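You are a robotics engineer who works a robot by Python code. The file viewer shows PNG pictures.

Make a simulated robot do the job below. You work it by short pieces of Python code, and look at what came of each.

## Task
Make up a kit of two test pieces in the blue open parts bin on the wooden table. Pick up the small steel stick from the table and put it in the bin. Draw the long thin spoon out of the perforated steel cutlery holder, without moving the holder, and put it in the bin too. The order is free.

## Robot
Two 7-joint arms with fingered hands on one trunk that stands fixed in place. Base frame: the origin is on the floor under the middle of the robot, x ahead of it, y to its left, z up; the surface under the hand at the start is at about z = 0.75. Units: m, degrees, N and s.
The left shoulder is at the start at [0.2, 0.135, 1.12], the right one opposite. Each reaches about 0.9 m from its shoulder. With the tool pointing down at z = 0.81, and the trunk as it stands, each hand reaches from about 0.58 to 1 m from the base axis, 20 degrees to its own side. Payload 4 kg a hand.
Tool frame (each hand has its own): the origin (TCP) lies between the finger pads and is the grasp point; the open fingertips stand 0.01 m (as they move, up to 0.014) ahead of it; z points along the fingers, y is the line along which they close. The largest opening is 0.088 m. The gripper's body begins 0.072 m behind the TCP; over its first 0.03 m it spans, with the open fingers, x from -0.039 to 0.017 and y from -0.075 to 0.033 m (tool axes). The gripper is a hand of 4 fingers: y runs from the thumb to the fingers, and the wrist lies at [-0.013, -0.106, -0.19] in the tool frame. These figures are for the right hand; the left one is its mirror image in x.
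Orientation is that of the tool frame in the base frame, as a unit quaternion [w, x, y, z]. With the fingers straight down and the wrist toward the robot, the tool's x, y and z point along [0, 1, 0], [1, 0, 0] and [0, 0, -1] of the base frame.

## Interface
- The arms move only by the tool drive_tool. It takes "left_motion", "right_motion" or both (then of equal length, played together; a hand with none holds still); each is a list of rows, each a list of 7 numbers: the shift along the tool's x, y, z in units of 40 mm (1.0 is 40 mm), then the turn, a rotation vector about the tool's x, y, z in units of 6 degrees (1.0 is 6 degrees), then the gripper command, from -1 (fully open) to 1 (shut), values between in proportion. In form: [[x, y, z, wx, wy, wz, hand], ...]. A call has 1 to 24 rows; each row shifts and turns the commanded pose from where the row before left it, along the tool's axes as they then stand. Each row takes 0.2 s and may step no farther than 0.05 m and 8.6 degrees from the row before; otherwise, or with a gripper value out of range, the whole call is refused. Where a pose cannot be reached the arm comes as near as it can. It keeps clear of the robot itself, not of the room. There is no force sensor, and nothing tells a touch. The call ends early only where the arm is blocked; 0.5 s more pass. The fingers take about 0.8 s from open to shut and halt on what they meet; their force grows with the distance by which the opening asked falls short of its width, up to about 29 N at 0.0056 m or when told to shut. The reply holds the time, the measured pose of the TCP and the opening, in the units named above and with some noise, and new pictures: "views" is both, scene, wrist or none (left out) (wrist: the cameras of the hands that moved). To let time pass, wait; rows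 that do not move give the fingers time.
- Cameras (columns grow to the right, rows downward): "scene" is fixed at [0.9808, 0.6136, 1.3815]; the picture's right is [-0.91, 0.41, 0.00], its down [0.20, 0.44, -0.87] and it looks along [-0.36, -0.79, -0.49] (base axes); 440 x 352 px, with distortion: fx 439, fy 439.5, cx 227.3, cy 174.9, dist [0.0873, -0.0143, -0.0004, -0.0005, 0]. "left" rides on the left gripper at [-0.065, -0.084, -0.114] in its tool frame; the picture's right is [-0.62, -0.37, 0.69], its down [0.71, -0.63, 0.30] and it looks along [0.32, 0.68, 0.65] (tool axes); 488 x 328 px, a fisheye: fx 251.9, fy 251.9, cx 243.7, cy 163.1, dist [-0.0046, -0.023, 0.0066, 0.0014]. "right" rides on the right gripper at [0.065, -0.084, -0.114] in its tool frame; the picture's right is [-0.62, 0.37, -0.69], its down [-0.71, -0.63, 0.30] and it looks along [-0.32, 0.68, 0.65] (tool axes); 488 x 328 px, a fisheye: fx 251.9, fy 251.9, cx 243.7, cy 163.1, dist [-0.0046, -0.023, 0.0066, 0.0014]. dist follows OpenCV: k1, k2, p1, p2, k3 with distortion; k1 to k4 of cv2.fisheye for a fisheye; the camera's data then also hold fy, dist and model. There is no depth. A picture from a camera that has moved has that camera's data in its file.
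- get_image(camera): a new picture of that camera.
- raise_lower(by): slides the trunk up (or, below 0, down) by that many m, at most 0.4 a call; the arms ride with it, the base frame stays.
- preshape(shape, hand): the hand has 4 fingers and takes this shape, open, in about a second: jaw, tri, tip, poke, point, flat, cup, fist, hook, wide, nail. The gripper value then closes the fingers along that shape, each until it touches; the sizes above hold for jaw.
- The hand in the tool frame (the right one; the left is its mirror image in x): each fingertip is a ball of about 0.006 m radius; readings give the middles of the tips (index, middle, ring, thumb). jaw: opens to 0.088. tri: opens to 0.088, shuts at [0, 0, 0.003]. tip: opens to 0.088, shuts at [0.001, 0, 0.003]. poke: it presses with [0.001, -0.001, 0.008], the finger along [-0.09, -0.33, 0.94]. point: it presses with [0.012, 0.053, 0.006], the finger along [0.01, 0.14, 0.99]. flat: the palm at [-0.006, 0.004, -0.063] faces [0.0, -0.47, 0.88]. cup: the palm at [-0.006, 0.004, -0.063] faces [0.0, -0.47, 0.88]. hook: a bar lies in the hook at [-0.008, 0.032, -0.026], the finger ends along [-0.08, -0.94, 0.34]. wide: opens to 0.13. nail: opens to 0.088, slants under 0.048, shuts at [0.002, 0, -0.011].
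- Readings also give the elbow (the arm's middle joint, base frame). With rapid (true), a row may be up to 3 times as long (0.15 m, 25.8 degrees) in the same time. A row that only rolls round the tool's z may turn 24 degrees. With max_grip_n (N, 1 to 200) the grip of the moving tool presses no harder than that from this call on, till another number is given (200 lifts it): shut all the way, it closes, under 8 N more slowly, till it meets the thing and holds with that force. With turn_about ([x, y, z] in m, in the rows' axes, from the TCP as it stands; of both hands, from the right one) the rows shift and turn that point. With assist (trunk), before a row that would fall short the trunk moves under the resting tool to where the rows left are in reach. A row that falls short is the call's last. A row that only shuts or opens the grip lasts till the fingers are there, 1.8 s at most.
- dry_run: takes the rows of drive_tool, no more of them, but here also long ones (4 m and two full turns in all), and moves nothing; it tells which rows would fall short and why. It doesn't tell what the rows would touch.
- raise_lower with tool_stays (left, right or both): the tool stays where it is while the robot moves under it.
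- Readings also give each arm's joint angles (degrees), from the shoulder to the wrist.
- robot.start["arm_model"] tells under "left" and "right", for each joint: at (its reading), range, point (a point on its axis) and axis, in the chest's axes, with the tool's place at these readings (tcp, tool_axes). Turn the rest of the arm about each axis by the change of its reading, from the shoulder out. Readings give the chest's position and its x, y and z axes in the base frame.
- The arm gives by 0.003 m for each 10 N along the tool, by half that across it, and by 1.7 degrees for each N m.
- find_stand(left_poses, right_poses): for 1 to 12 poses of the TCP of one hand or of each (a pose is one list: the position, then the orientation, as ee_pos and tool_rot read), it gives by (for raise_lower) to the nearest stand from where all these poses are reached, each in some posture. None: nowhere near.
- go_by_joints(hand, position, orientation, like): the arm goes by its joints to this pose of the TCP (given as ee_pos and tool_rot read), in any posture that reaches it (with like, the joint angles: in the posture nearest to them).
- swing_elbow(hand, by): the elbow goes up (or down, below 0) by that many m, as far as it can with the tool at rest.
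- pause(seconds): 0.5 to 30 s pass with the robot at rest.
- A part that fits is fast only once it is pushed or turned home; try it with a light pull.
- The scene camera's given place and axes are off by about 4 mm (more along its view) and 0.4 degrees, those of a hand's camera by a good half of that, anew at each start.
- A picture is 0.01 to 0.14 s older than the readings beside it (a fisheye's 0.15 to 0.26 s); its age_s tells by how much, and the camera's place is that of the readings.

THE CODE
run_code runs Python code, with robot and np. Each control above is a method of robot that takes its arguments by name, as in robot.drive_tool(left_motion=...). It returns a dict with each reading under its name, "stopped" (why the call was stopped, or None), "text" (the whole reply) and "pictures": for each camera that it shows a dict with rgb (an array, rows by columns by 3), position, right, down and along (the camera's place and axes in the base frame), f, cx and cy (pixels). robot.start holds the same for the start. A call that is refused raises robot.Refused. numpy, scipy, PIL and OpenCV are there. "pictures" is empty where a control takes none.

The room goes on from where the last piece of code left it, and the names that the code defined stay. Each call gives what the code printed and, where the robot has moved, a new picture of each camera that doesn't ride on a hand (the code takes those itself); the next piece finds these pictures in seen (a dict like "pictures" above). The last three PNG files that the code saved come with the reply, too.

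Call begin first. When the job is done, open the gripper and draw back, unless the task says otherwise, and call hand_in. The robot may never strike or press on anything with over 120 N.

Request:
begin()

```text
The code runs in /workdir/runs/start0.
time_s: 0.0
left_ee_pos: [0.6025, 0.2126, 1.1162]
left_tool_rot: [-0.001, 0.707, 0.707, -0.001]
left_grip_width: 0.0873
left_shape: jaw
left_fingertips: [[-0.0052, 0.0497, 0.0025], [0.0096, 0.05, 0.0031], [0.023, 0.0507, -0.0003], [0.0001, -0.0496, 0.0011]]
left_joint angles: [11.0, 0.1, -5.9, 129.2, 34.6, 18.0, -46.9]
left_elbow: [0.2374, 0.1445, 1.4813]
right_ee_pos: [0.5742, -0.253, 1.1442]
right_tool_rot: [-0.001, 0.707, 0.707, -0.001]
right_grip_width: 0.0876
right_shape: jaw
right_fingertips: [[0.0045, 0.0489, 0.0028], [-0.0096, 0.0501, 0.0036], [-0.0233, 0.0502, 0.0007], [-0.0001, -0.0499, 0.001]]
right_joint angles: [24.9, -4.0, -1.3, 128.1, 36.3, 26.5, -54.8]
right_elbow: [0.2107, -0.1425, 1.4794]
trunk travel left (down, up): [-0.575, 0.195]
chest position: [0.2009, 0.0014, 1.1194]
chest axes: [[1.0, 0.0, -0.0012], [0.0, 1.0, 0.0], [0.0012, 0.0, 1.0]]
at 0 s; pictures: scene
```

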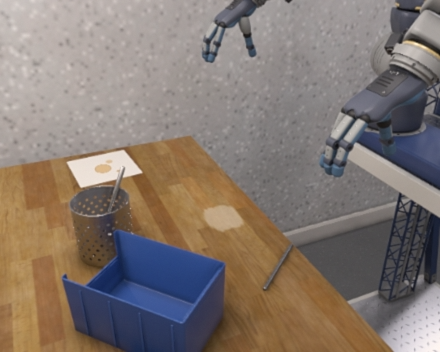

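```python
import numpy as np, cv2
from PIL import Image
print(robot.start.keys())
print(robot.start['arm_model'])
for k,v in robot.start['pictures'].items():
    print(k,{a:b for a,b in v.items() if a!='rgb'})
def save(p,name,s=2):
    im=Image.fromarray(np.asarray(p['rgb']).astype(np.uint8)); im=im.resize((im.width*s,im.height*s),Image.LANCZOS); im.save(name)
for c in ['scene','left','right']:
    r=robot.get_image(camera=c)
    print(r.keys())
    p=r['pictures'][c]
    print({a:b for a,b in p.items() if a!='rgb'})
    save(p,c+'.png',3 if c=='scene' else 2)
```

```text
dict_keys(['stopped', 'text', 'time_s', 'left_ee_pos', 'left_tool_rot', 'left_grip_width', 'left_shape', 'left_fingertips', 'left_joint angles', 'left_elbow', 'right_ee_pos', 'right_tool_rot', 'right_grip_width', 'right_shape', 'right_fingertips', 'right_joint angles', 'right_elbow', 'trunk travel left (down, up)', 'chest position', 'chest axes', 'pictures', 'arm_model'])
{'left': {'at': [11.04, 0.06, -5.9, 129.19, 34.6, 17.98, -46.93], 'range': [[-124.0, 124.0], [-84.0, 118.0], [-147.0, 147.0], [2.0, 147.0], [-164.0, 164.0], [-115.0, 115.0], [-172.0, 172.0]], 'point': [[-0.0011, 0.135, -0.1495], [-0.0013, 0.135, 0.0005], [-0.0013, 0.135, 0.1086], [0.0341, 0.1459, 0.3609], [0.1323, 0.1758, 0.325], [0.2934, 0.2248, 0.1877], [0.3356, 0.2248, 0.1318]], 'axis': [[-0.0012, 0.0, 1.0], [-0.1914, 0.9815, -0.0002], [0.0002, -0.0002, -1.0], [-0.2912, 0.9567, -0.0002], [-0.7416, -0.2256, 0.6318], [-0.5829, 0.6829, -0.4403], [-0.6028, -0.0001, 0.7979]], 'slides': [False, False, False, False, False, False, False], 'tcp': [0.3996, 0.2122, -0.002], 'tool_axes': [[0.0, 1.0, 0.0001], [1.0, 0.0, 0.0012], [0.0012, 0.0001, -1.0]]}, 'right': {'at': [24.87, -4.04, -1.33, 128.09, 36.29, 26.5, -54.81], 'range': [[-124.0, 124.0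], [-84.0, 118.0], [-147.0, 147.0], [2.0, 147.0], [-164.0, 164.0], [-115.0, 115.0], [-172.0, 172.0]], 'point': [[-0.0011, -0.135, -0.1495], [-0.0013, -0.135, 0.0005], [-0.0083, -0.1318, 0.1084], [0.0084, -0.1406, 0.3626], [0.1031, -0.1871, 0.3361], [0.2649, -0.2664, 0.2146], [0.307, -0.2665, 0.1588]], 'axis': [[0.0012, 0.0, -1.0], [0.4205, 0.9073, 0.0005], [-0.065, 0.0296, 0.9974], [0.4414, 0.8973, 0.0021], [0.7445, -0.3649, -0.5591], [0.6523, 0.5762, 0.4924], [0.6027, -0.0003, -0.798]], 'slides': [False, False, False, False, False, False, False], 'tcp': [0.371, -0.2539, 0.0249], 'tool_axes': [[0.0002, 1.0, -0.0003], [1.0, -0.0002, 0.0011], [0.0011, -0.0003, -1.0]]}}
scene {'position': array([0.9808, 0.6136, 1.3815]), 'right': array([-0.9099,  0.4147,  0.    ]), 'down': array([ 0.2019,  0.443 , -0.8735]), 'along': array([-0.3623, -0.7948, -0.4868]), 'f': 439.0, 'cx': 227.3, 'cy': 174.9, 'fy': 439.5, 'dist': array([ 0.0873, -0.0143, -0.0004, -0.0005,  0.    ]), 'model': 'radial', 'age_s': 0.099}
right {'position': array([ 0.4897, -0.1893,  1.2578]), 'right': array([ 0.3696, -0.6206,  0.6916]), 'down': array([-0.6302, -0.7143, -0.3042]), 'along': array([ 0.6828, -0.3235, -0.6551]), 'f': 251.9, 'cx': 243.7, 'cy': 163.1, 'fy': 251.9, 'dist': array([-0.0046, -0.023 ,  0.0066,  0.0014]), 'model': 'fisheye', 'age_s': 0.238}
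left {'position': array([0.5177, 0.1469, 1.2281]), 'right': array([-0.3694, -0.6213, -0.691 ]), 'down': array([-0.6312,  0.7134, -0.3041]), 'along': array([ 0.682 ,  0.3239, -0.6557]), 'f': 251.9, 'cx': 243.7, 'cy': 163.1, 'fy': 251.9, 'dist': array([-0.0046, -0.023 ,  0.0066,  0.0014]), 'model': 'fisheye', 'age_s': 0.21}
dict_keys(['stopped', 'text', 'taken', 'pictures'])
{'position': array([0.9808, 0.6136, 1.3815]), 'right': array([-0.9099,  0.4147,  0.    ]), 'down': array([ 0.2019,  0.443 , -0.8735]), 'along': array([-0.3623, -0.7948, -0.4868]), 'f': 439.0, 'cx': 227.3, 'cy': 174.9, 'fy': 439.5, 'dist': array([ 0.0873, -0.0143, -0.0004, -0.0005,  0.    ]), 'model': 'radial', 'age_s': 0.099}
dict_keys(['stopped', 'text', 'taken', 'pictures'])
{'position': array([0.5177, 0.1469, 1.2281]), 'right': array([-0.3694, -0.6213, -0.691 ]), 'down': array([-0.6312,  0.7134, -0.3041]), 'along': array([ 0.682 ,  0.3239, -0.6557]), 'f': 251.9, 'cx': 243.7, 'cy': 163.1, 'fy': 251.9, 'dist': array([-0.0046, -0.023 ,  0.0066,  0.0014]), 'model': 'fisheye', 'age_s': 0.21}
dict_keys(['stopped', 'text', 'taken', 'pictures'])
{'position': array([ 0.4897, -0.1893,  1.2578]), 'right': array([ 0.3696, -0.6206,  0.6916]), 'down': array([-0.6302, -0.7143, -0.3042]), 'along': array([ 0.6828, -0.3235, -0.6551]), 'f': 251.9, 'cx': 243.7, 'cy': 163.1, 'fy': 251.9, 'dist': array([-0.0046, -0.023 ,  0.0066,  0.0014]), 'model': 'fisheye', 'age_s': 0.238}
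at 0 s; pictures: scene.png, left.png, right.png
```

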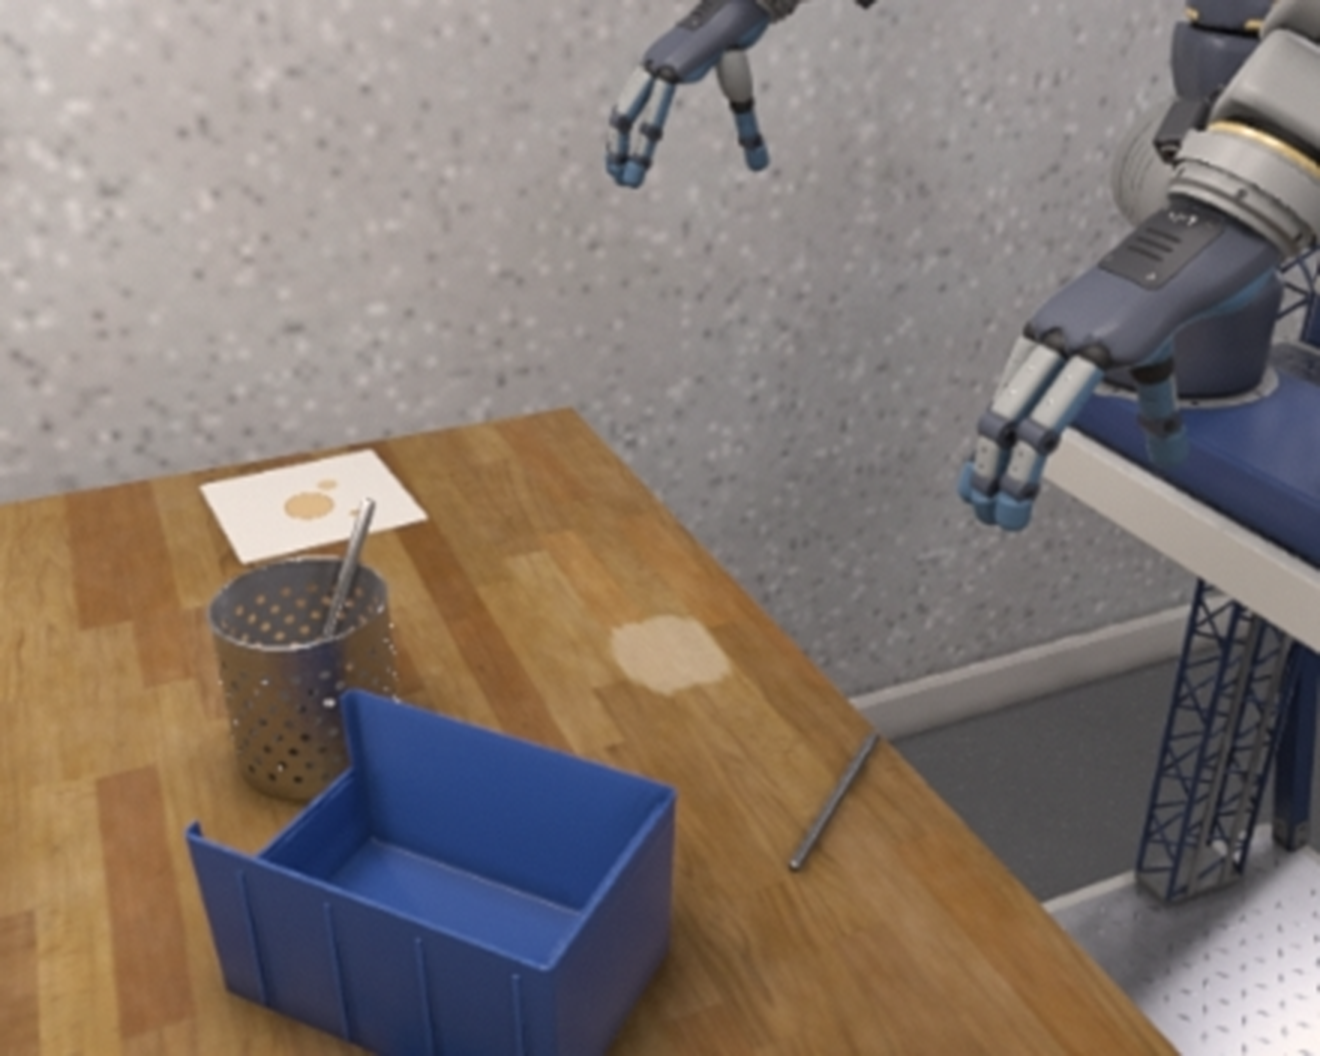

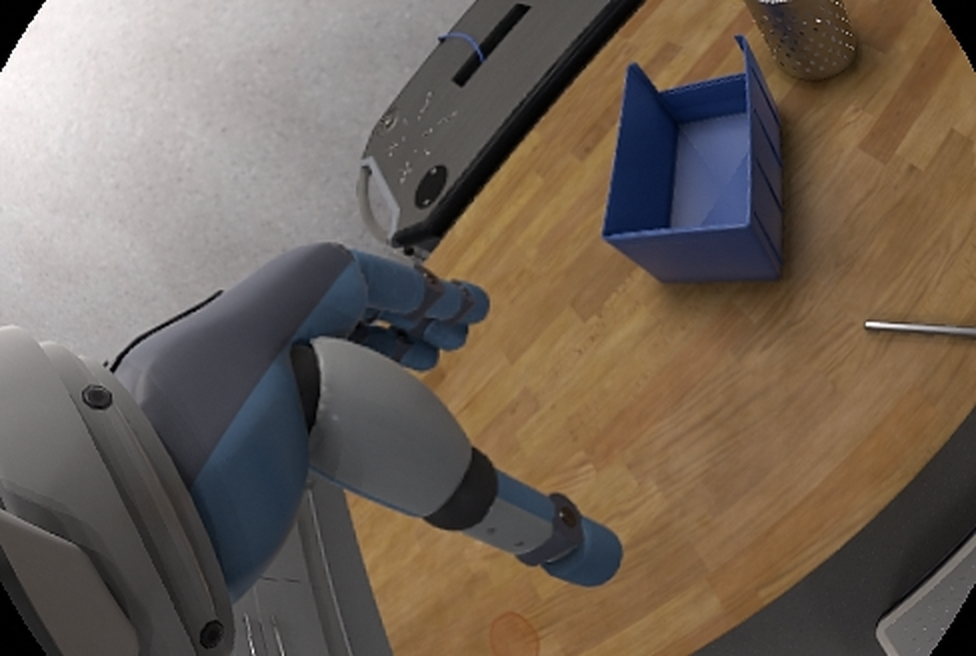

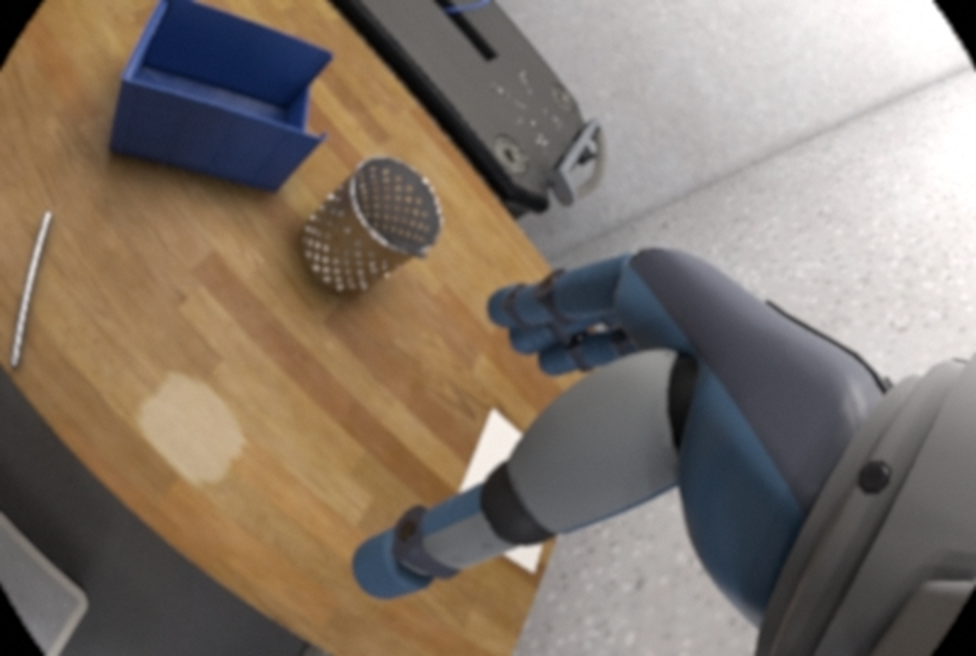

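```python
from scipy.spatial.transform import Rotation as Rot
def ray(p,u,v):
    K=np.array([[p['f'],0,p['cx']],[0,p['fy'],p['cy']],[0,0,1.]])
    if p['model']=='fisheye':
        xd=np.array([(u-p['cx'])/p['f'],(v-p['cy'])/p['fy']]); td=np.linalg.norm(xd); k=p['dist']; t=td
        for i in range(30):
            t=td/(1+k[0]*t**2+k[1]*t**4+k[2]*t**6+k[3]*t**8)
        d=np.r_[np.sin(t)*xd/max(td,1e-9),np.cos(t)]
    else:
        n=cv2.undistortPoints(np.array([[[u,v]]],float),K,np.array(p['dist'],float))[0,0]; d=np.r_[n,1]
    w=d[0]*np.array(p['right'])+d[1]*np.array(p['down'])+d[2]*np.array(p['along'])
    return np.array(p['position']),w/np.linalg.norm(w)
def proj(p,X):
    d=np.array(X)-p['position']; c=np.array([d@p['right'],d@p['down'],d@p['along']])
    if p['model']=='fisheye':
        r=np.hypot(c[0],c[1]); t=np.arctan2(r,c[2]); k=p['dist']; td=t*(1+k[0]*t**2+k[1]*t**4+k[2]*t**6+k[3]*t**8)
        return np.array([p['cx']+p['f']*td*c[0]/r,p['cy']+p['fy']*td*c[1]/r])
    K=np.array([[p['f'],0,p['cx']],[0,p['fy'],p['cy']],[0,0,1.]])
    return cv2.projectPoints(c.reshape(1,1,3),np.zeros(3),np.zeros(3),K,np.array(p['dist'],float))[0].ravel()
def onz(p,u,v,z):
    o,d=ray(p,u,v); return o+d*(z-o[2])/d[2]
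def tri(obs):
    A=np.zeros((3,3));b=np.zeros(3)
    for p,u,v in obs:
        o,d=ray(p,u,v); M=np.eye(3)-np.outer(d,d); A+=M;b+=M@o
    X=np.linalg.solve(A,b)
    return X,[np.round(proj(p,X)-[u,v],1) for p,u,v in obs]
def up(u,v,s): return ((u+.5)/s-.5,(v+.5)/s-.5)
def grab(c): return robot.get_image(camera=c)['pictures'][c]
def crop(p,name,u0,v0,u1,v1,s=6,marks=[]):
    a=np.asarray(p['rgb']).astype(np.uint8)[v0:v1,u0:u1]
    a=cv2.resize(a,None,fx=s,fy=s,interpolation=cv2.INTER_CUBIC)
    for m in marks:
        q=proj(p,m); cv2.circle(a,(int((q[0]-u0+.5)*s),int((q[1]-v0+.5)*s)),3,(255,0,0),-1)
    Image.fromarray(a).save(name)
S0,L0,R0=grab('scene'),grab('left'),grab('right')
np.set_printoptions(precision=4,suppress=True)
print('stick a',tri([(S0,*up(795,866,3)),(L0,*up(866,325,2)),(R0,*up(49,213,2))]))
print('stick b',tri([(S0,*up(877,735,3)),(R0,*up(14,366,2))]))
print('bin rear top right',tri([(S0,*up(675,790,3)),(L0,*up(750,226,2)),(R0,*up(124,79,2))]))
print('bin rear top left',tri([(S0,*up(553,968,3)),(L0,*up(604,236,2))]))
print('bin front top right',tri([(S0,*up(349,692,3)),(L0,*up(739,37,2)),(R0,*up(324,135,2))]))
print('bin front top left',tri([(S0,*up(193,825,3)),(L0,*up(633,64,2)),(R0,*up(331,54,2))]))
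print('bin rear bottom right',tri([(S0,*up(668,950,3)),(L0,*up(780,278,2)),(R0,*up(112,151,2))]))
print('holder rim c',tri([(S0,*up(298,602,3)),(R0,*up(396,204,2))]))
print('spoon tip',tri([(S0,*up(369,501,3)),(R0,*up(426,252,2))]))
crop(S0,'a.png',55,150,155,280,8)
crop(R0,'b.png',140,65,240,160,8)
```

```text
stick a (array([0.6393, 0.0504, 0.7592]), [array([1.6, 0.4]), array([-0.1, -0.8]), array([0.7, 0. ])])
stick b (array([ 0.5157, -0.0482,  0.7577]), [array([ 1., -0.]), array([ 0.9, -0.2])])
bin rear top right (array([0.7369, 0.0749, 0.876 ]), [array([1.8, 0.7]), array([-0.9, -1.6]), array([0.2, 0.6])])
bin rear top left (array([0.8463, 0.1668, 0.8762]), [array([0.4, 0.3]), array([-0.1, -0.3])])
bin front top right (array([ 0.8884, -0.0939,  0.8776]), [array([1.3, 1.4]), array([-0.8, -1.6]), array([0. , 0.3])])
bin front top left (array([ 0.9899, -0.0063,  0.8792]), [array([2.1, 1.2]), array([-1.5, -0.9]), array([0.4, 0.8])])
bin rear bottom right (array([0.7436, 0.0738, 0.7526]), [array([0.6, 0.1]), array([-0.7, -0.8]), array([-0.3,  0.5])])
holder rim c (array([ 0.8992, -0.2048,  0.8849]), [array([1.1, 0.8]), array([ 1.2, -0.3])])
spoon tip (array([ 0.8361, -0.2551,  0.9282]), [array([-0. , -0.1]), array([-0.1,  0. ])])
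at 0 s; pictures: a.png, b.png
```

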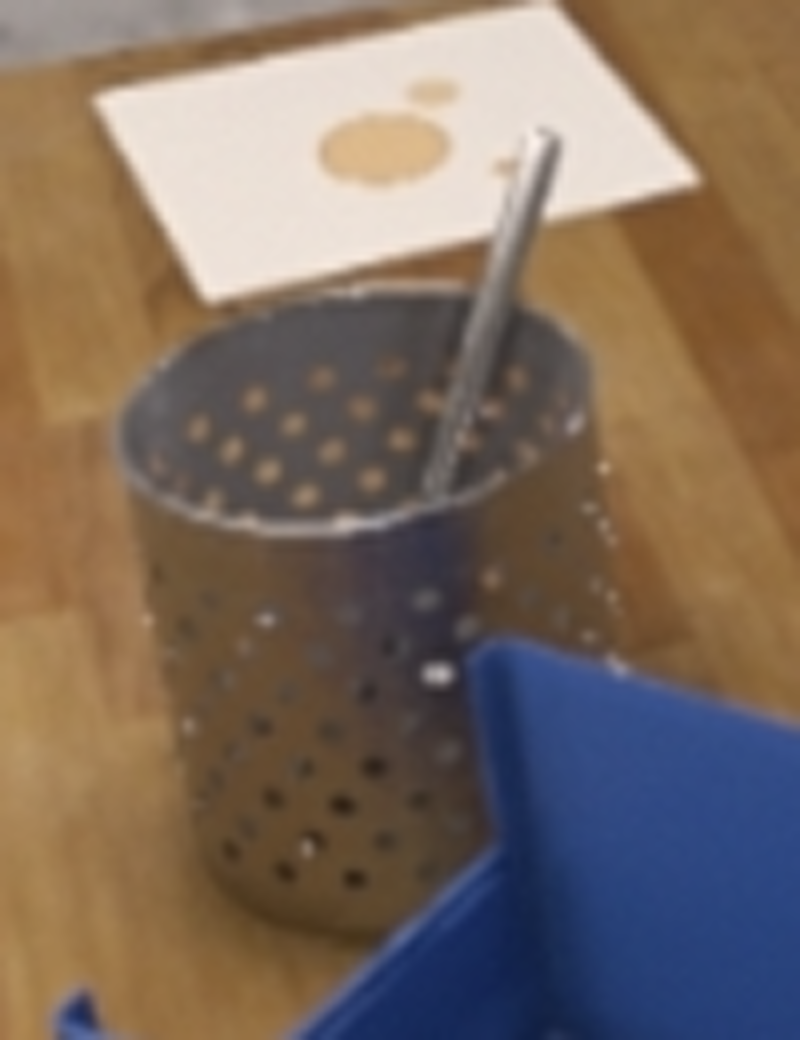

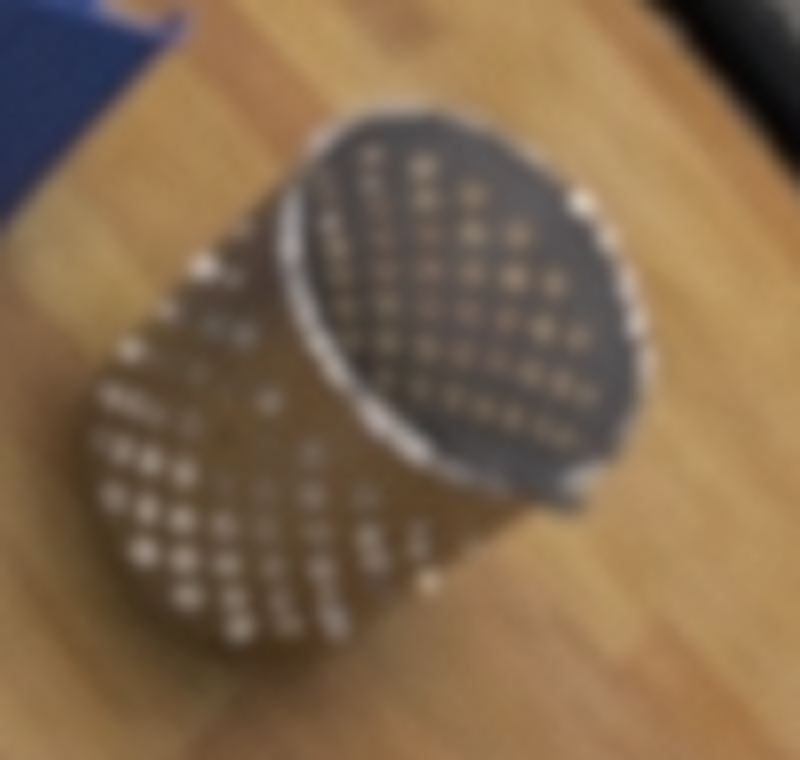

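```python
state=dict(robot.start)
def upd(r):
    for k,v in r.items():
        if k!='pictures': state[k]=v
    if r.get('stopped'): print('STOPPED',r['stopped'])
    return r
def q2R(q): return Rot.from_quat([q[1],q[2],q[3],q[0]]).as_matrix()
def R2q(R):
    q=Rot.from_matrix(R).as_quat(); return [float(q[3]),float(q[0]),float(q[1]),float(q[2])]
def pose(h): return np.array(state[h+'_ee_pos'],float),q2R(state[h+'_tool_rot'])
RD=np.array([[0,1,0],[1,0,0],[0,0,-1.]])
def Rz(a): return Rot.from_euler('z',a,degrees=True).as_matrix()
def Rx(a): return Rot.from_euler('x',a,degrees=True).as_matrix()
def Ry(a): return Rot.from_euler('y',a,degrees=True).as_matrix()
grip={'left':-1.0,'right':-1.0}
def mkrows(p0,R0,p1,R1,g,step=0.03,ang=6.):
    rv=Rot.from_matrix(R0.T@R1).as_rotvec()
    n=int(max(1,np.ceil(np.linalg.norm(p1-p0)/step),np.ceil(np.degrees(np.linalg.norm(rv))/ang)))
    rows=[];R=R0
    for i in range(n):
        rows.append([float(x) for x in np.r_[R.T@(p1-p0)/n/0.04,np.degrees(rv)/n/6,g]])
        R=R@Rot.from_rotvec(rv/n).as_matrix()
    return rows
def show(h):
    p,R=pose(h); print(h,'p',p,'x',R[:,0].round(3),'y',R[:,1].round(3),'z',R[:,2].round(3),'w',state[h+'_grip_width'],'j',state[h+'_joint angles'],'elb',state[h+'_elbow'],'chest',state.get('chest position'))
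def goto(h,p1,R1=None,g=None,step=0.03,ang=6.,**kw):
    p0,R0=pose(h)
    if R1 is None: R1=R0
    if g is not None: grip[h]=g
    rows=mkrows(p0,R0,np.array(p1,float),R1,grip[h],step,ang)
    for i in range(0,len(rows),24):
        r=upd(robot.drive_tool(**{h+'_motion':rows[i:i+24]},**kw))
        if r.get('stopped'): print(r['text']); break
    p,R=pose(h)
    print('err mm',((p-p1)*1000).round(1),'deg',np.degrees(Rot.from_matrix(R@R1.T).as_rotvec()).round(1))
    return r
def dry(h,wps):
    p0,R0=pose(h); rows=[]
    for p1,R1 in wps:
        p1=np.array(p1,float); rows+=mkrows(p0,R0,p1,R1,grip[h],0.2,40); p0,R0=p1,R1
    r=robot.dry_run(**{h+'_motion':rows}); print(len(rows),r['text']); return r
dry('left',[([0.80,0.0,1.08],Rz(-51)@RD),([0.578,0.0,1.0],Rz(-51)@RD),([0.578,0.0,0.76],Rz(-51)@RD)])
```

```text
6 every row is in reach
left fingertips at the last pose, as now bent (base frame): [[0.604, -0.042, 0.759], [0.616, -0.034, 0.758], [0.627, -0.025, 0.761], [0.546, 0.039, 0.76]]
at 0 s; pictures: scene
```

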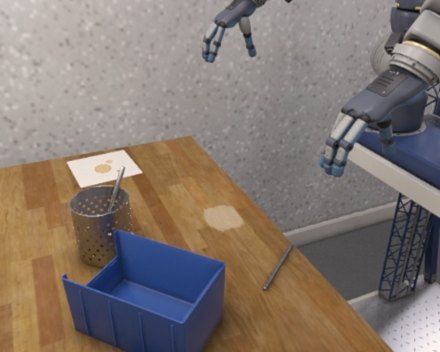

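```python
r=goto('left',[0.85,0.11,1.04],Rz(-25)@RD); show('left')
L1=grab('left'); save(L1,'a.png',2)
```

```text
err mm [-0.9 -2.5  3.2] deg [-0.2  0.   0.1]
left p [0.8491 0.1075 1.0432] x [ 0.421  0.907 -0.003] y [ 0.907 -0.421  0.001] z [-0.001 -0.003 -1.   ] w 0.0873 j [3.6, 40.9, 1.0, 80.2, 33.7, 29.6, -53.2] elb [0.4631, 0.1519, 1.3679] chest [0.2012, 0.0013, 1.1193]
at 3 s; pictures: scene, a.png
```

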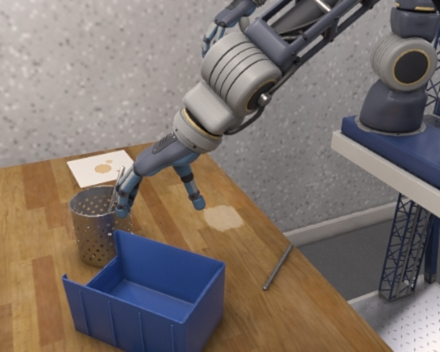

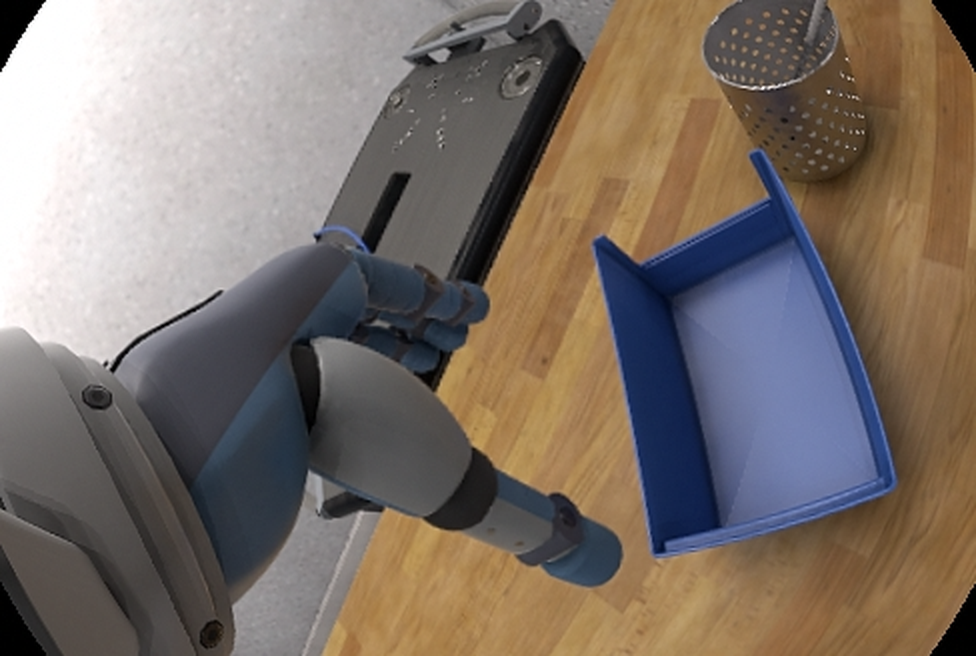

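```python
r=goto('left',[0.87,-0.10,1.03],Rz(-55)@RD); show('left')
L2=grab('left'); save(L2,'a.png',2)
```

```text
err mm [-1.1  0.8 -1.5] deg [ 0.4 -0.1 -0.3]
left p [ 0.8689 -0.0992  1.0285] x [0.823 0.569 0.006] y [ 0.569 -0.823 -0.005] z [ 0.002  0.007 -1.   ] w 0.0873 j [-10.0, 55.9, 6.6, 53.6, 26.2, 45.4, -57.5] elb [0.512, 0.0736, 1.2907] chest [0.2013, 0.0012, 1.119]
at 5 s; pictures: scene, a.png
```

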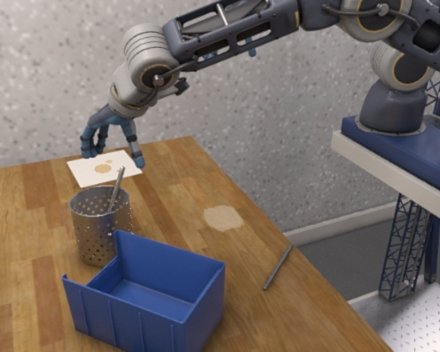

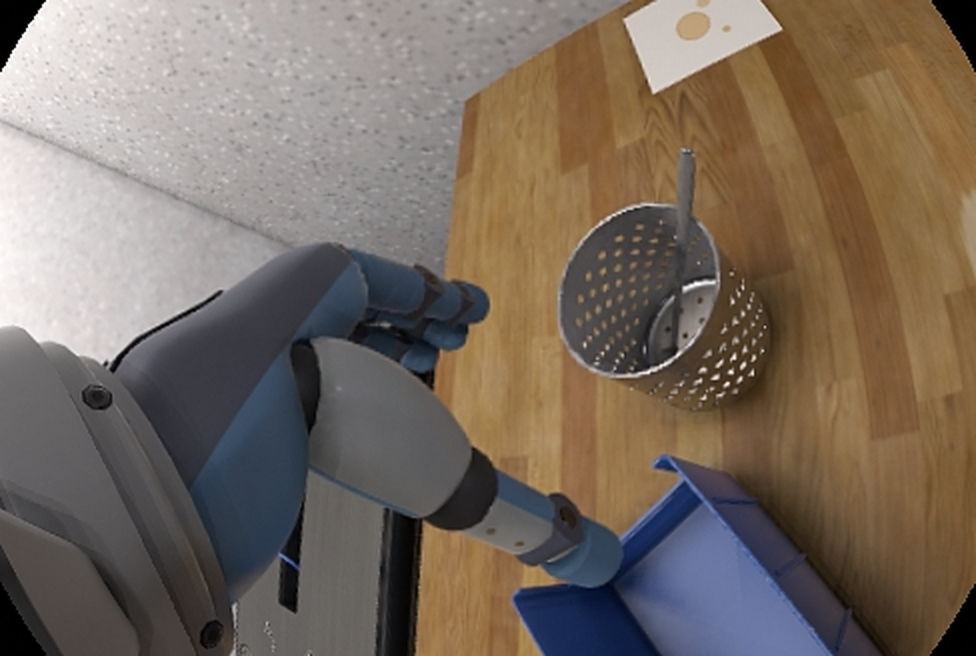

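```python
crop(L2,'b.png',270,60,400,215,7)
dry('left',[([0.90,-0.22,1.01],Rz(-62)@RD)])
```

```text
1 left hand would fall short: row 1 (row 1: the arm is stretched; short by 0.044 m and 2.0 degrees; no clear posture reaches the last pose from here; it does with the tool turned by [-9.0, -29.0, 0.0] degrees about the base axes; with assist the robot looks for a place from which the rows are in reach)
left fingertips at the last pose, as now bent (base frame): [[0.92, -0.264, 1.008], [0.933, -0.259, 1.007], [0.945, -0.252, 1.01], [0.877, -0.175, 1.009]]
at 5 s; pictures: scene, b.png
```

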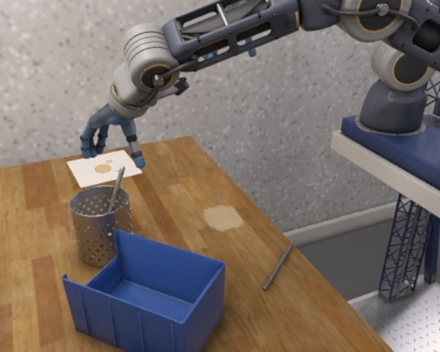

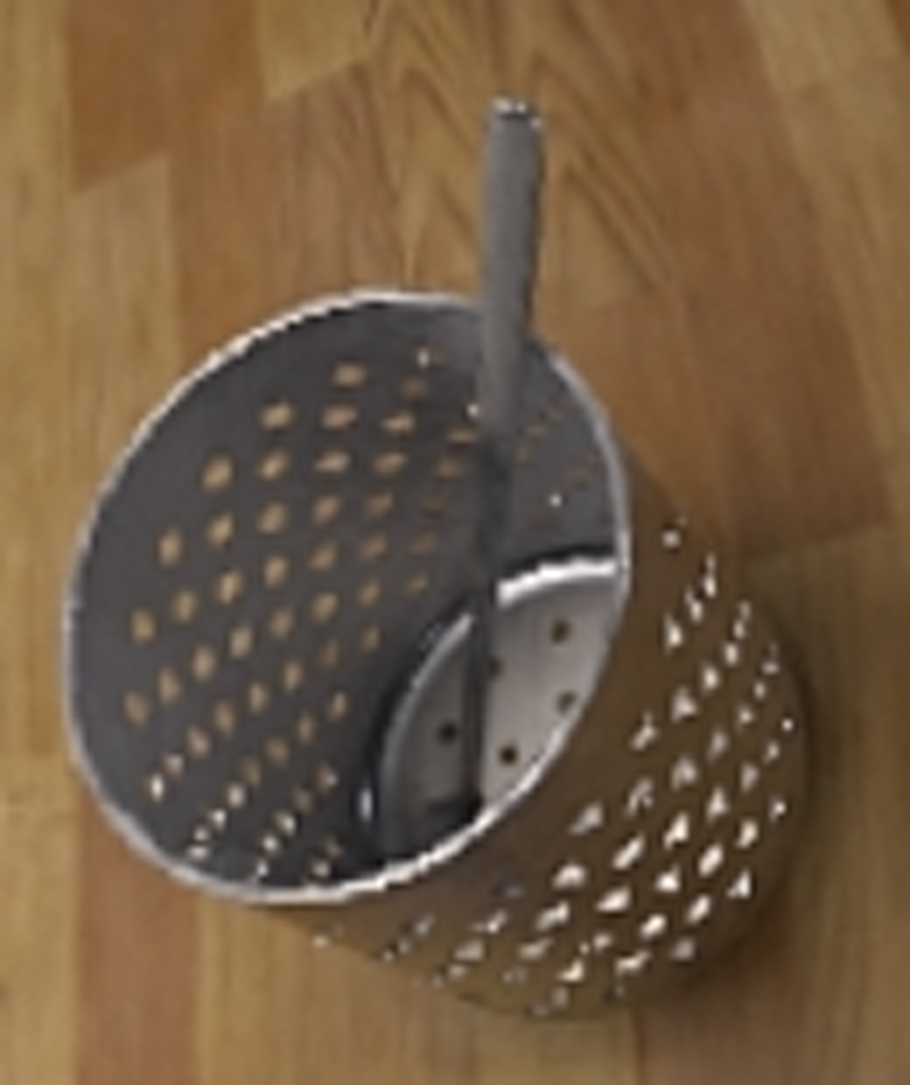

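```python
from scipy.optimize import least_squares
def cp(u,v,u0,v0,s): return (u0+(u+.5)/s-.5,v0+(v+.5)/s-.5)
tipS=cp(543,130,55,150,8); tipL2=cp(514,104,270,60,7); tipR0=cp(578,492,140,65,8)
print(tri([(S0,*tipS),(L2,*tipL2)]),tri([(S0,*tipS),(L2,*tipL2),(R0,*tipR0)]))
rimL2=[cp(u,v,270,60,7) for u,v in [(380,295),(250,337),(130,460),(70,620),(100,790),(200,880),(300,895),(450,845),(560,735),(620,600),(610,460),(560,365)]]
rimS=[cp(u,v,55,150,8) for u,v in [(120,430),(200,340),(350,290),(450,288),(560,325),(597,380),(540,460),(430,508),(320,527),(200,512)]]
rimR=[cp(u,v,140,65,8) for u,v in [(290,240),(330,135),(410,105),(520,155),(600,230),(648,360),(620,450),(420,450),(330,350)]]
def res(x):
    o=[]
    for p,pts in [(L2,rimL2),(S0,rimS),(R0,rimR)]:
        for u,v in pts: o.append(np.linalg.norm(onz(p,u,v,x[2])[:2]-x[:2])-x[3])
    return o
s=least_squares(res,[0.9,-0.2,0.885,0.06]); print(s.x,np.round(np.array(s.fun)*1000,1))
crop(L1,'a.png',280,60,460,290,5)
crop(L1,'b.png',340,0,440,100,8)
```

```text
(array([ 0.8338, -0.2639,  0.9247]), [array([0.5, 0.3]), array([-0.9, -0.4])]) (array([ 0.8334, -0.2561,  0.9296]), [array([ 1.2, -0.2]), array([-1.2,  2.2]), array([1. , 0.6])])
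[ 0.8978 -0.2074  0.8876  0.0582] [ 2.1  2.  -0.2 -1.4 -2.5 -3.  -3.4 -2.9 -2.1 -0.2  0.   1.2  1.9  0.7
  0.3 -1.  -1.9  0.5  0.8  0.2  0.9  0.7  3.1  3.8  4.6 -0.6  0.1 -0.8
 -2.3 -0.8 -0. ]
at 5 s; pictures: a.png, b.png
```

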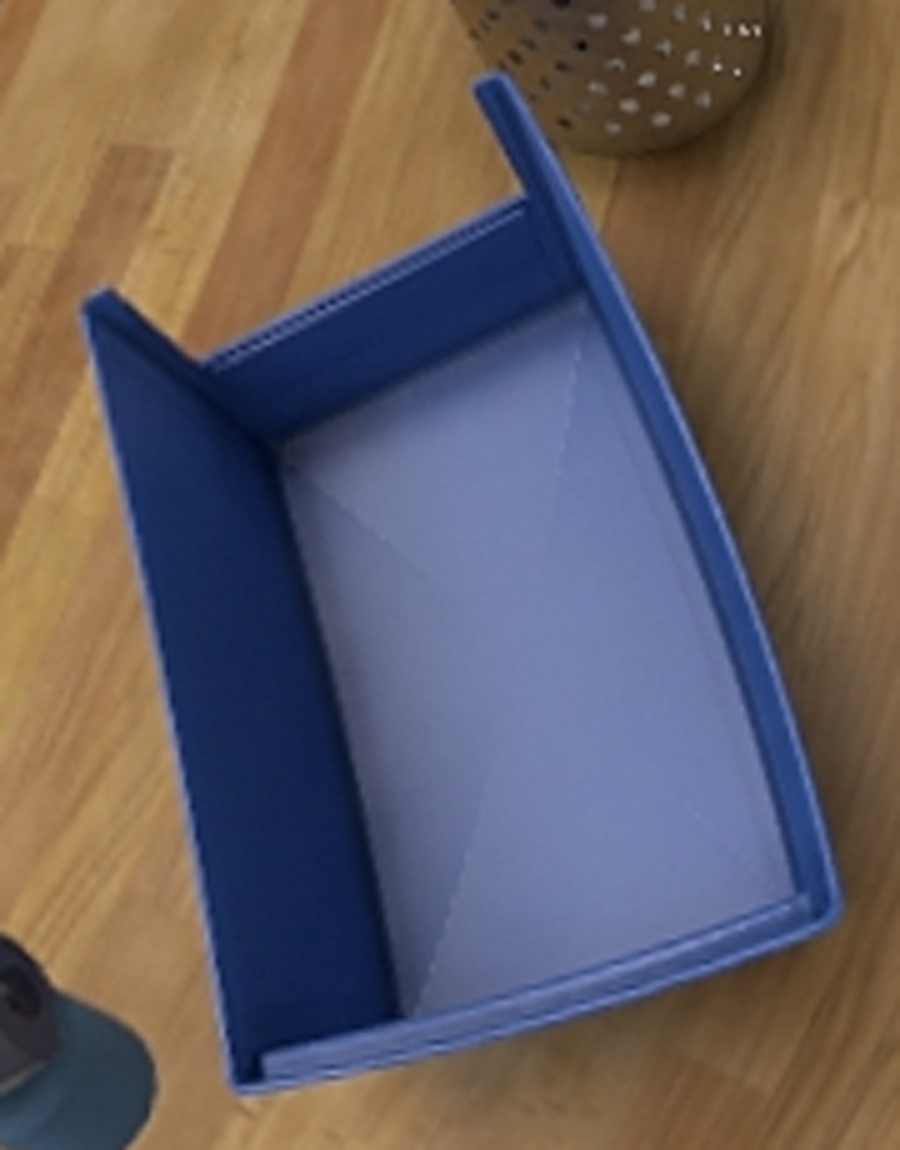

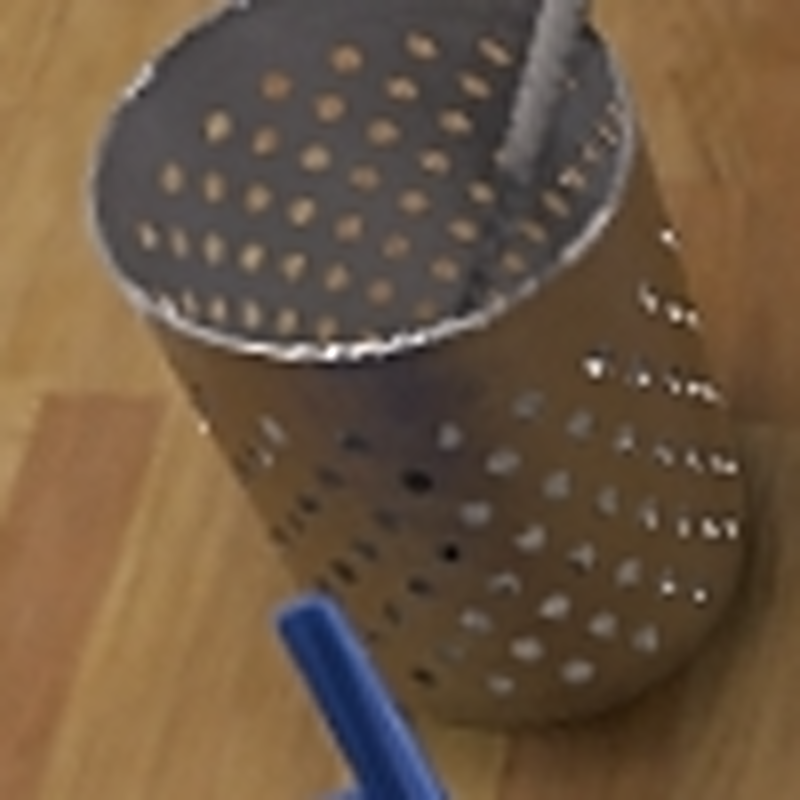

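```python
c1=lambda u,v: cp(u,v,280,60,5)
for n,(u,v),ss in [('rear right',(838,918),(675,790)),('rear left',(238,1090),(553,968)),('front right',(500,75),(349,692)),('front left',(85,302),(193,825))]:
    print(n,tri([(L1,*c1(u,v)),(S0,*up(*ss,3))]),onz(L1,*c1(u,v),0.877))
for n,(u,v) in [('FL',(275,445)),('FR',(590,292)),('RL hidden',(402,1015)),('RR hidden',(795,892))]:
    print(n,onz(L1,*c1(u,v),0.756))
print('floor FR',tri([(L1,*c1(590,292)),(S0,*up(373,838,3))]))
print('low wall R',tri([(L1,*c1(527,197)),(S0,*up(352,768,3))]))
print('low wall L',tri([(L1,*c1(203,362)),(L0,*up(659,92,2))]))
r=goto('left',[0.70,0.03,1.03],Rz(-51.4)@RD)
r=goto('left',[0.578,0.0,0.93],Rz(-51.4)@RD); show('left')
r=upd(robot.preshape(shape='nail',hand='left')); print(r['text'])
L3=grab('left'); save(L3,'a.png',2)
```

```text
rear right (array([0.7395, 0.0734, 0.8774]), [array([-0., -0.]), array([ 0., -0.])]) [0.7395 0.0734 0.877 ]
rear left (array([0.848 , 0.1663, 0.8774]), [array([0.6, 0.9]), array([-0.9, -0.2])]) [0.8495 0.1658 0.877 ]
front right (array([ 0.8889, -0.1025,  0.875 ]), [array([-0.2, -0.3]), array([0.2, 0.1])]) [ 0.8875 -0.1007  0.877 ]
front left (array([ 0.9927, -0.0072,  0.8824]), [array([0.1, 0.2]), array([-0.1, -0.2])]) [ 0.9979 -0.0092  0.877 ]
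FL [ 0.9902 -0.0098  0.756 ]
FR [ 0.8886 -0.0948  0.756 ]
RL hidden [0.8553 0.1521 0.756 ]
RR hidden [0.7536 0.0675 0.756 ]
floor FR (array([ 0.8879, -0.0938,  0.7595]), [array([-0.2, -0.3]), array([0.3, 0.1])])
low wall R (array([ 0.8948, -0.0936,  0.8218]), [array([-0.3, -0.4]), array([0.3, 0.2])])
low wall L (array([ 0.997 , -0.016 ,  0.8101]), [array([-0.7,  1.3]), array([ 0.7, -0.7])])
err mm [ 1.3  1.5 -3.5] deg [-0.1 -0.1 -0.1]
err mm [-2.9 -0.8  2.5] deg [-0.1  0.1  0.4]
left p [ 0.5751 -0.0008  0.9325] x [ 0.777  0.629 -0.003] y [ 0.629 -0.777  0.001] z [-0.001 -0.003 -1.   ] w 0.0873 j [43.6, 49.3, 63.2, 136.8, 50.7, -18.0, -105.2] elb [0.4299, 0.3122, 1.3411] chest [0.2011, 0.0015, 1.1191]
time_s: 9.9
left_ee_pos: [0.5752, -0.0008, 0.9325]
left_tool_rot: [0.001, 0.943, 0.334, -0.001]
left_grip_width: 0.0881
left_shape: nail
left_fingertips: [[-0.0015, 0.0493, 0.002], [0.0072, -0.0028, -0.0384], [0.0213, -0.0063, -0.0434], [0.0001, -0.0496, 0.0011]]
left_joint angles: [43.6, 49.3, 63.2, 136.8, 50.7, -18.0, -105.1]
left_elbow: [0.4299, 0.3122, 1.3411]
right_ee_pos: [0.5742, -0.253, 1.1446]
right_tool_rot: [-0.001, 0.707, 0.707, -0.001]
right_grip_width: 0.0876
right_shape: jaw
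right_fingertips: [[0.0045, 0.0489, 0.0028], [-0.0096, 0.0501, 0.0036], [-0.0233, 0.0502, 0.0007], [-0.0001, -0.0499, 0.001]]
right_joint angles: [24.9, -4.1, -1.3, 128.0, 36.0, 26.7, -54.5]
right_elbow: [0.2081, -0.1413, 1.4793]
trunk travel left (down, up): [-0.575, 0.195]
chest position: [0.2011, 0.0014, 1.1191]
chest axes: [[1.0, 0.0, -0.0013], [0.0, 1.0, 0.0], [0.0013, 0.0, 1.0]]
at 10 s; pictures: scene, a.png
```

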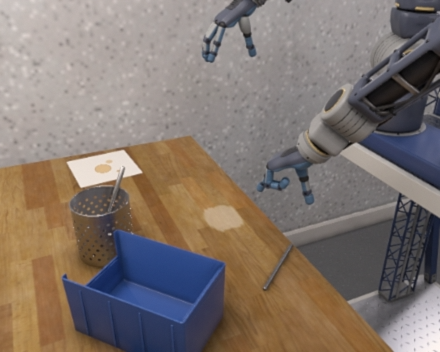

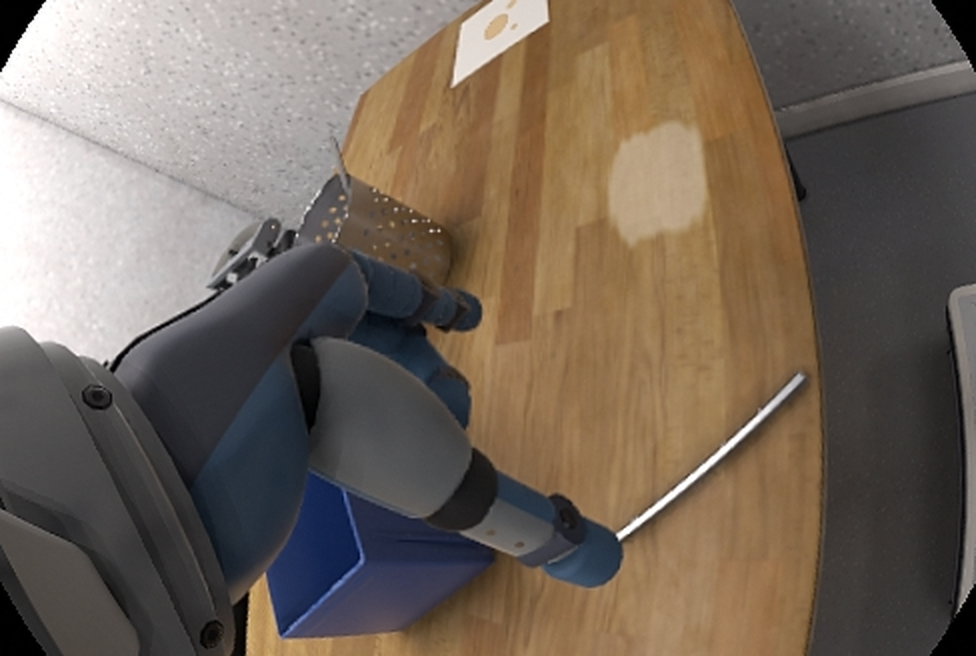

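```python
def gval(w): return 1-2*w/0.088
def setgrip(h,g,n=1,**kw):
    grip[h]=g
    r=upd(robot.drive_tool(**{h+'_motion':[[0,0,0,0,0,0,g]]*n},**kw)); print('w',state[h+'_grip_width'],state[h+'_fingertips']); return r
setgrip('left',gval(0.02),2)
L4=grab('left'); save(L4,'a.png',2)
r=goto('left',[0.562,0.02,0.83],Rz(-51.4)@RD); show('left')
robot.pause(seconds=0.5)
L5=grab('left'); save(L5,'b.png',2)
```

```text
w 0.0198 [[-0.003, 0.0158, -0.0098], [0.0072, -0.0029, -0.0394], [0.021, -0.0057, -0.0466], [-0.0026, -0.016, -0.0124]]
err mm [-0.3 -1.6  1. ] deg [-0.3  0.2 -0.2]
left p [0.5617 0.0184 0.831 ] x [ 0.783  0.622 -0.007] y [ 0.622 -0.783  0.002] z [-0.004 -0.006 -1.   ] w 0.0198 j [45.4, 71.1, 56.1, 136.7, 32.1, -30.6, -106.3] elb [0.4664, 0.3622, 1.2148] chest [0.2011, 0.0015, 1.1192]
at 14 s; pictures: scene, a.png, b.png
```

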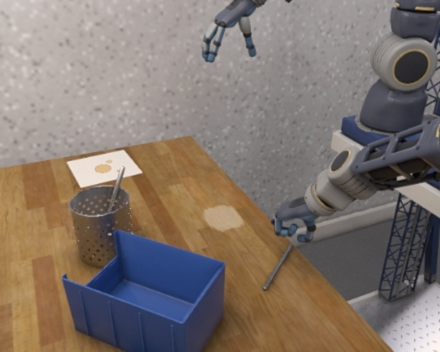

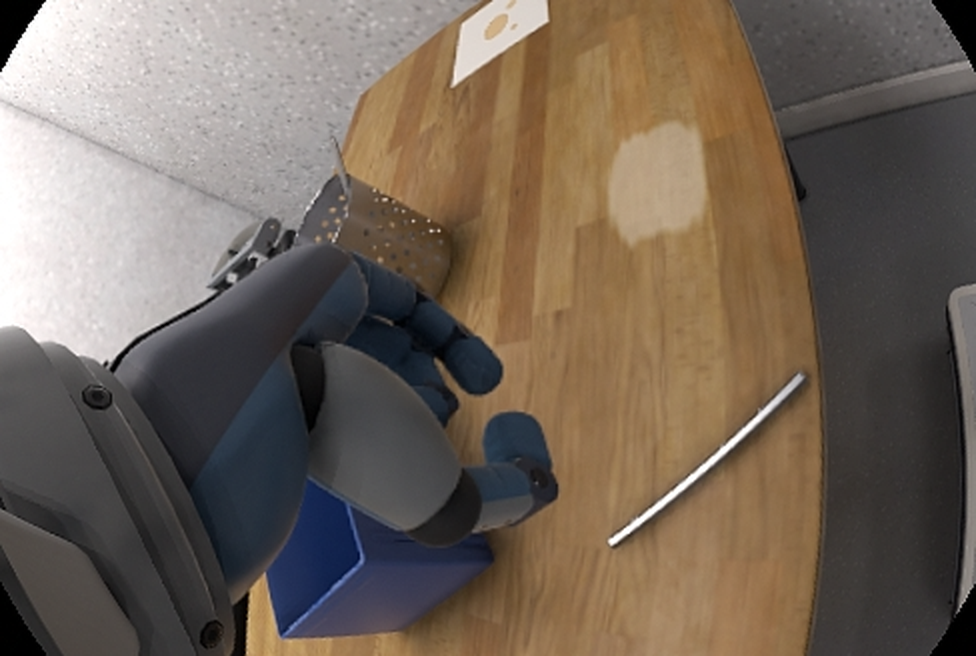

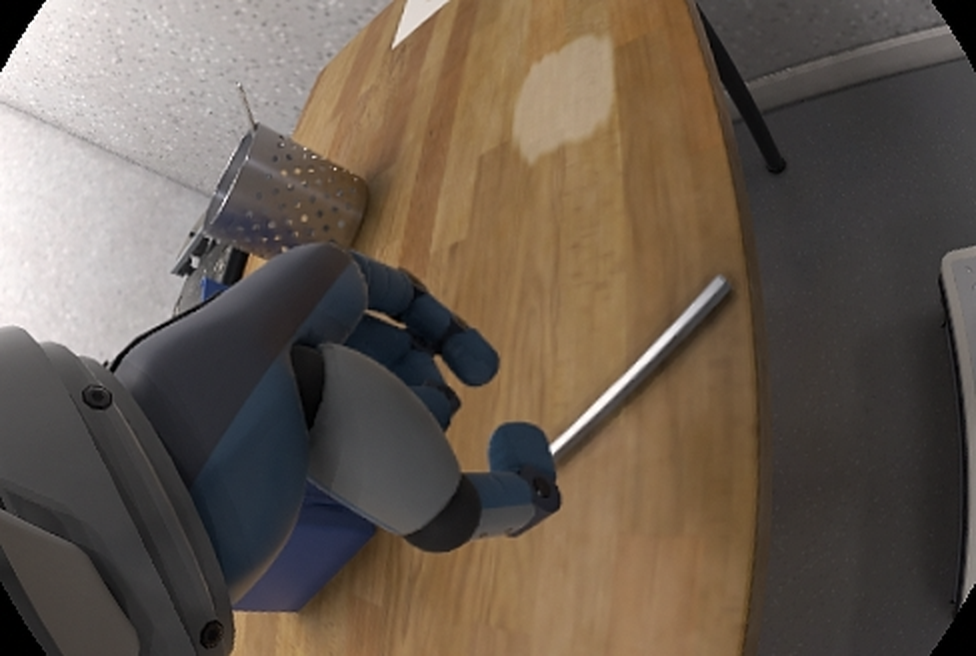

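```python
crop(L4,'a.png',290,170,420,290,8)
crop(L5,'b.png',255,120,385,240,8)
crop(L0,'c.png',420,145,488,185,10)
```

```text
at 14 s; pictures: a.png, b.png, c.png
```

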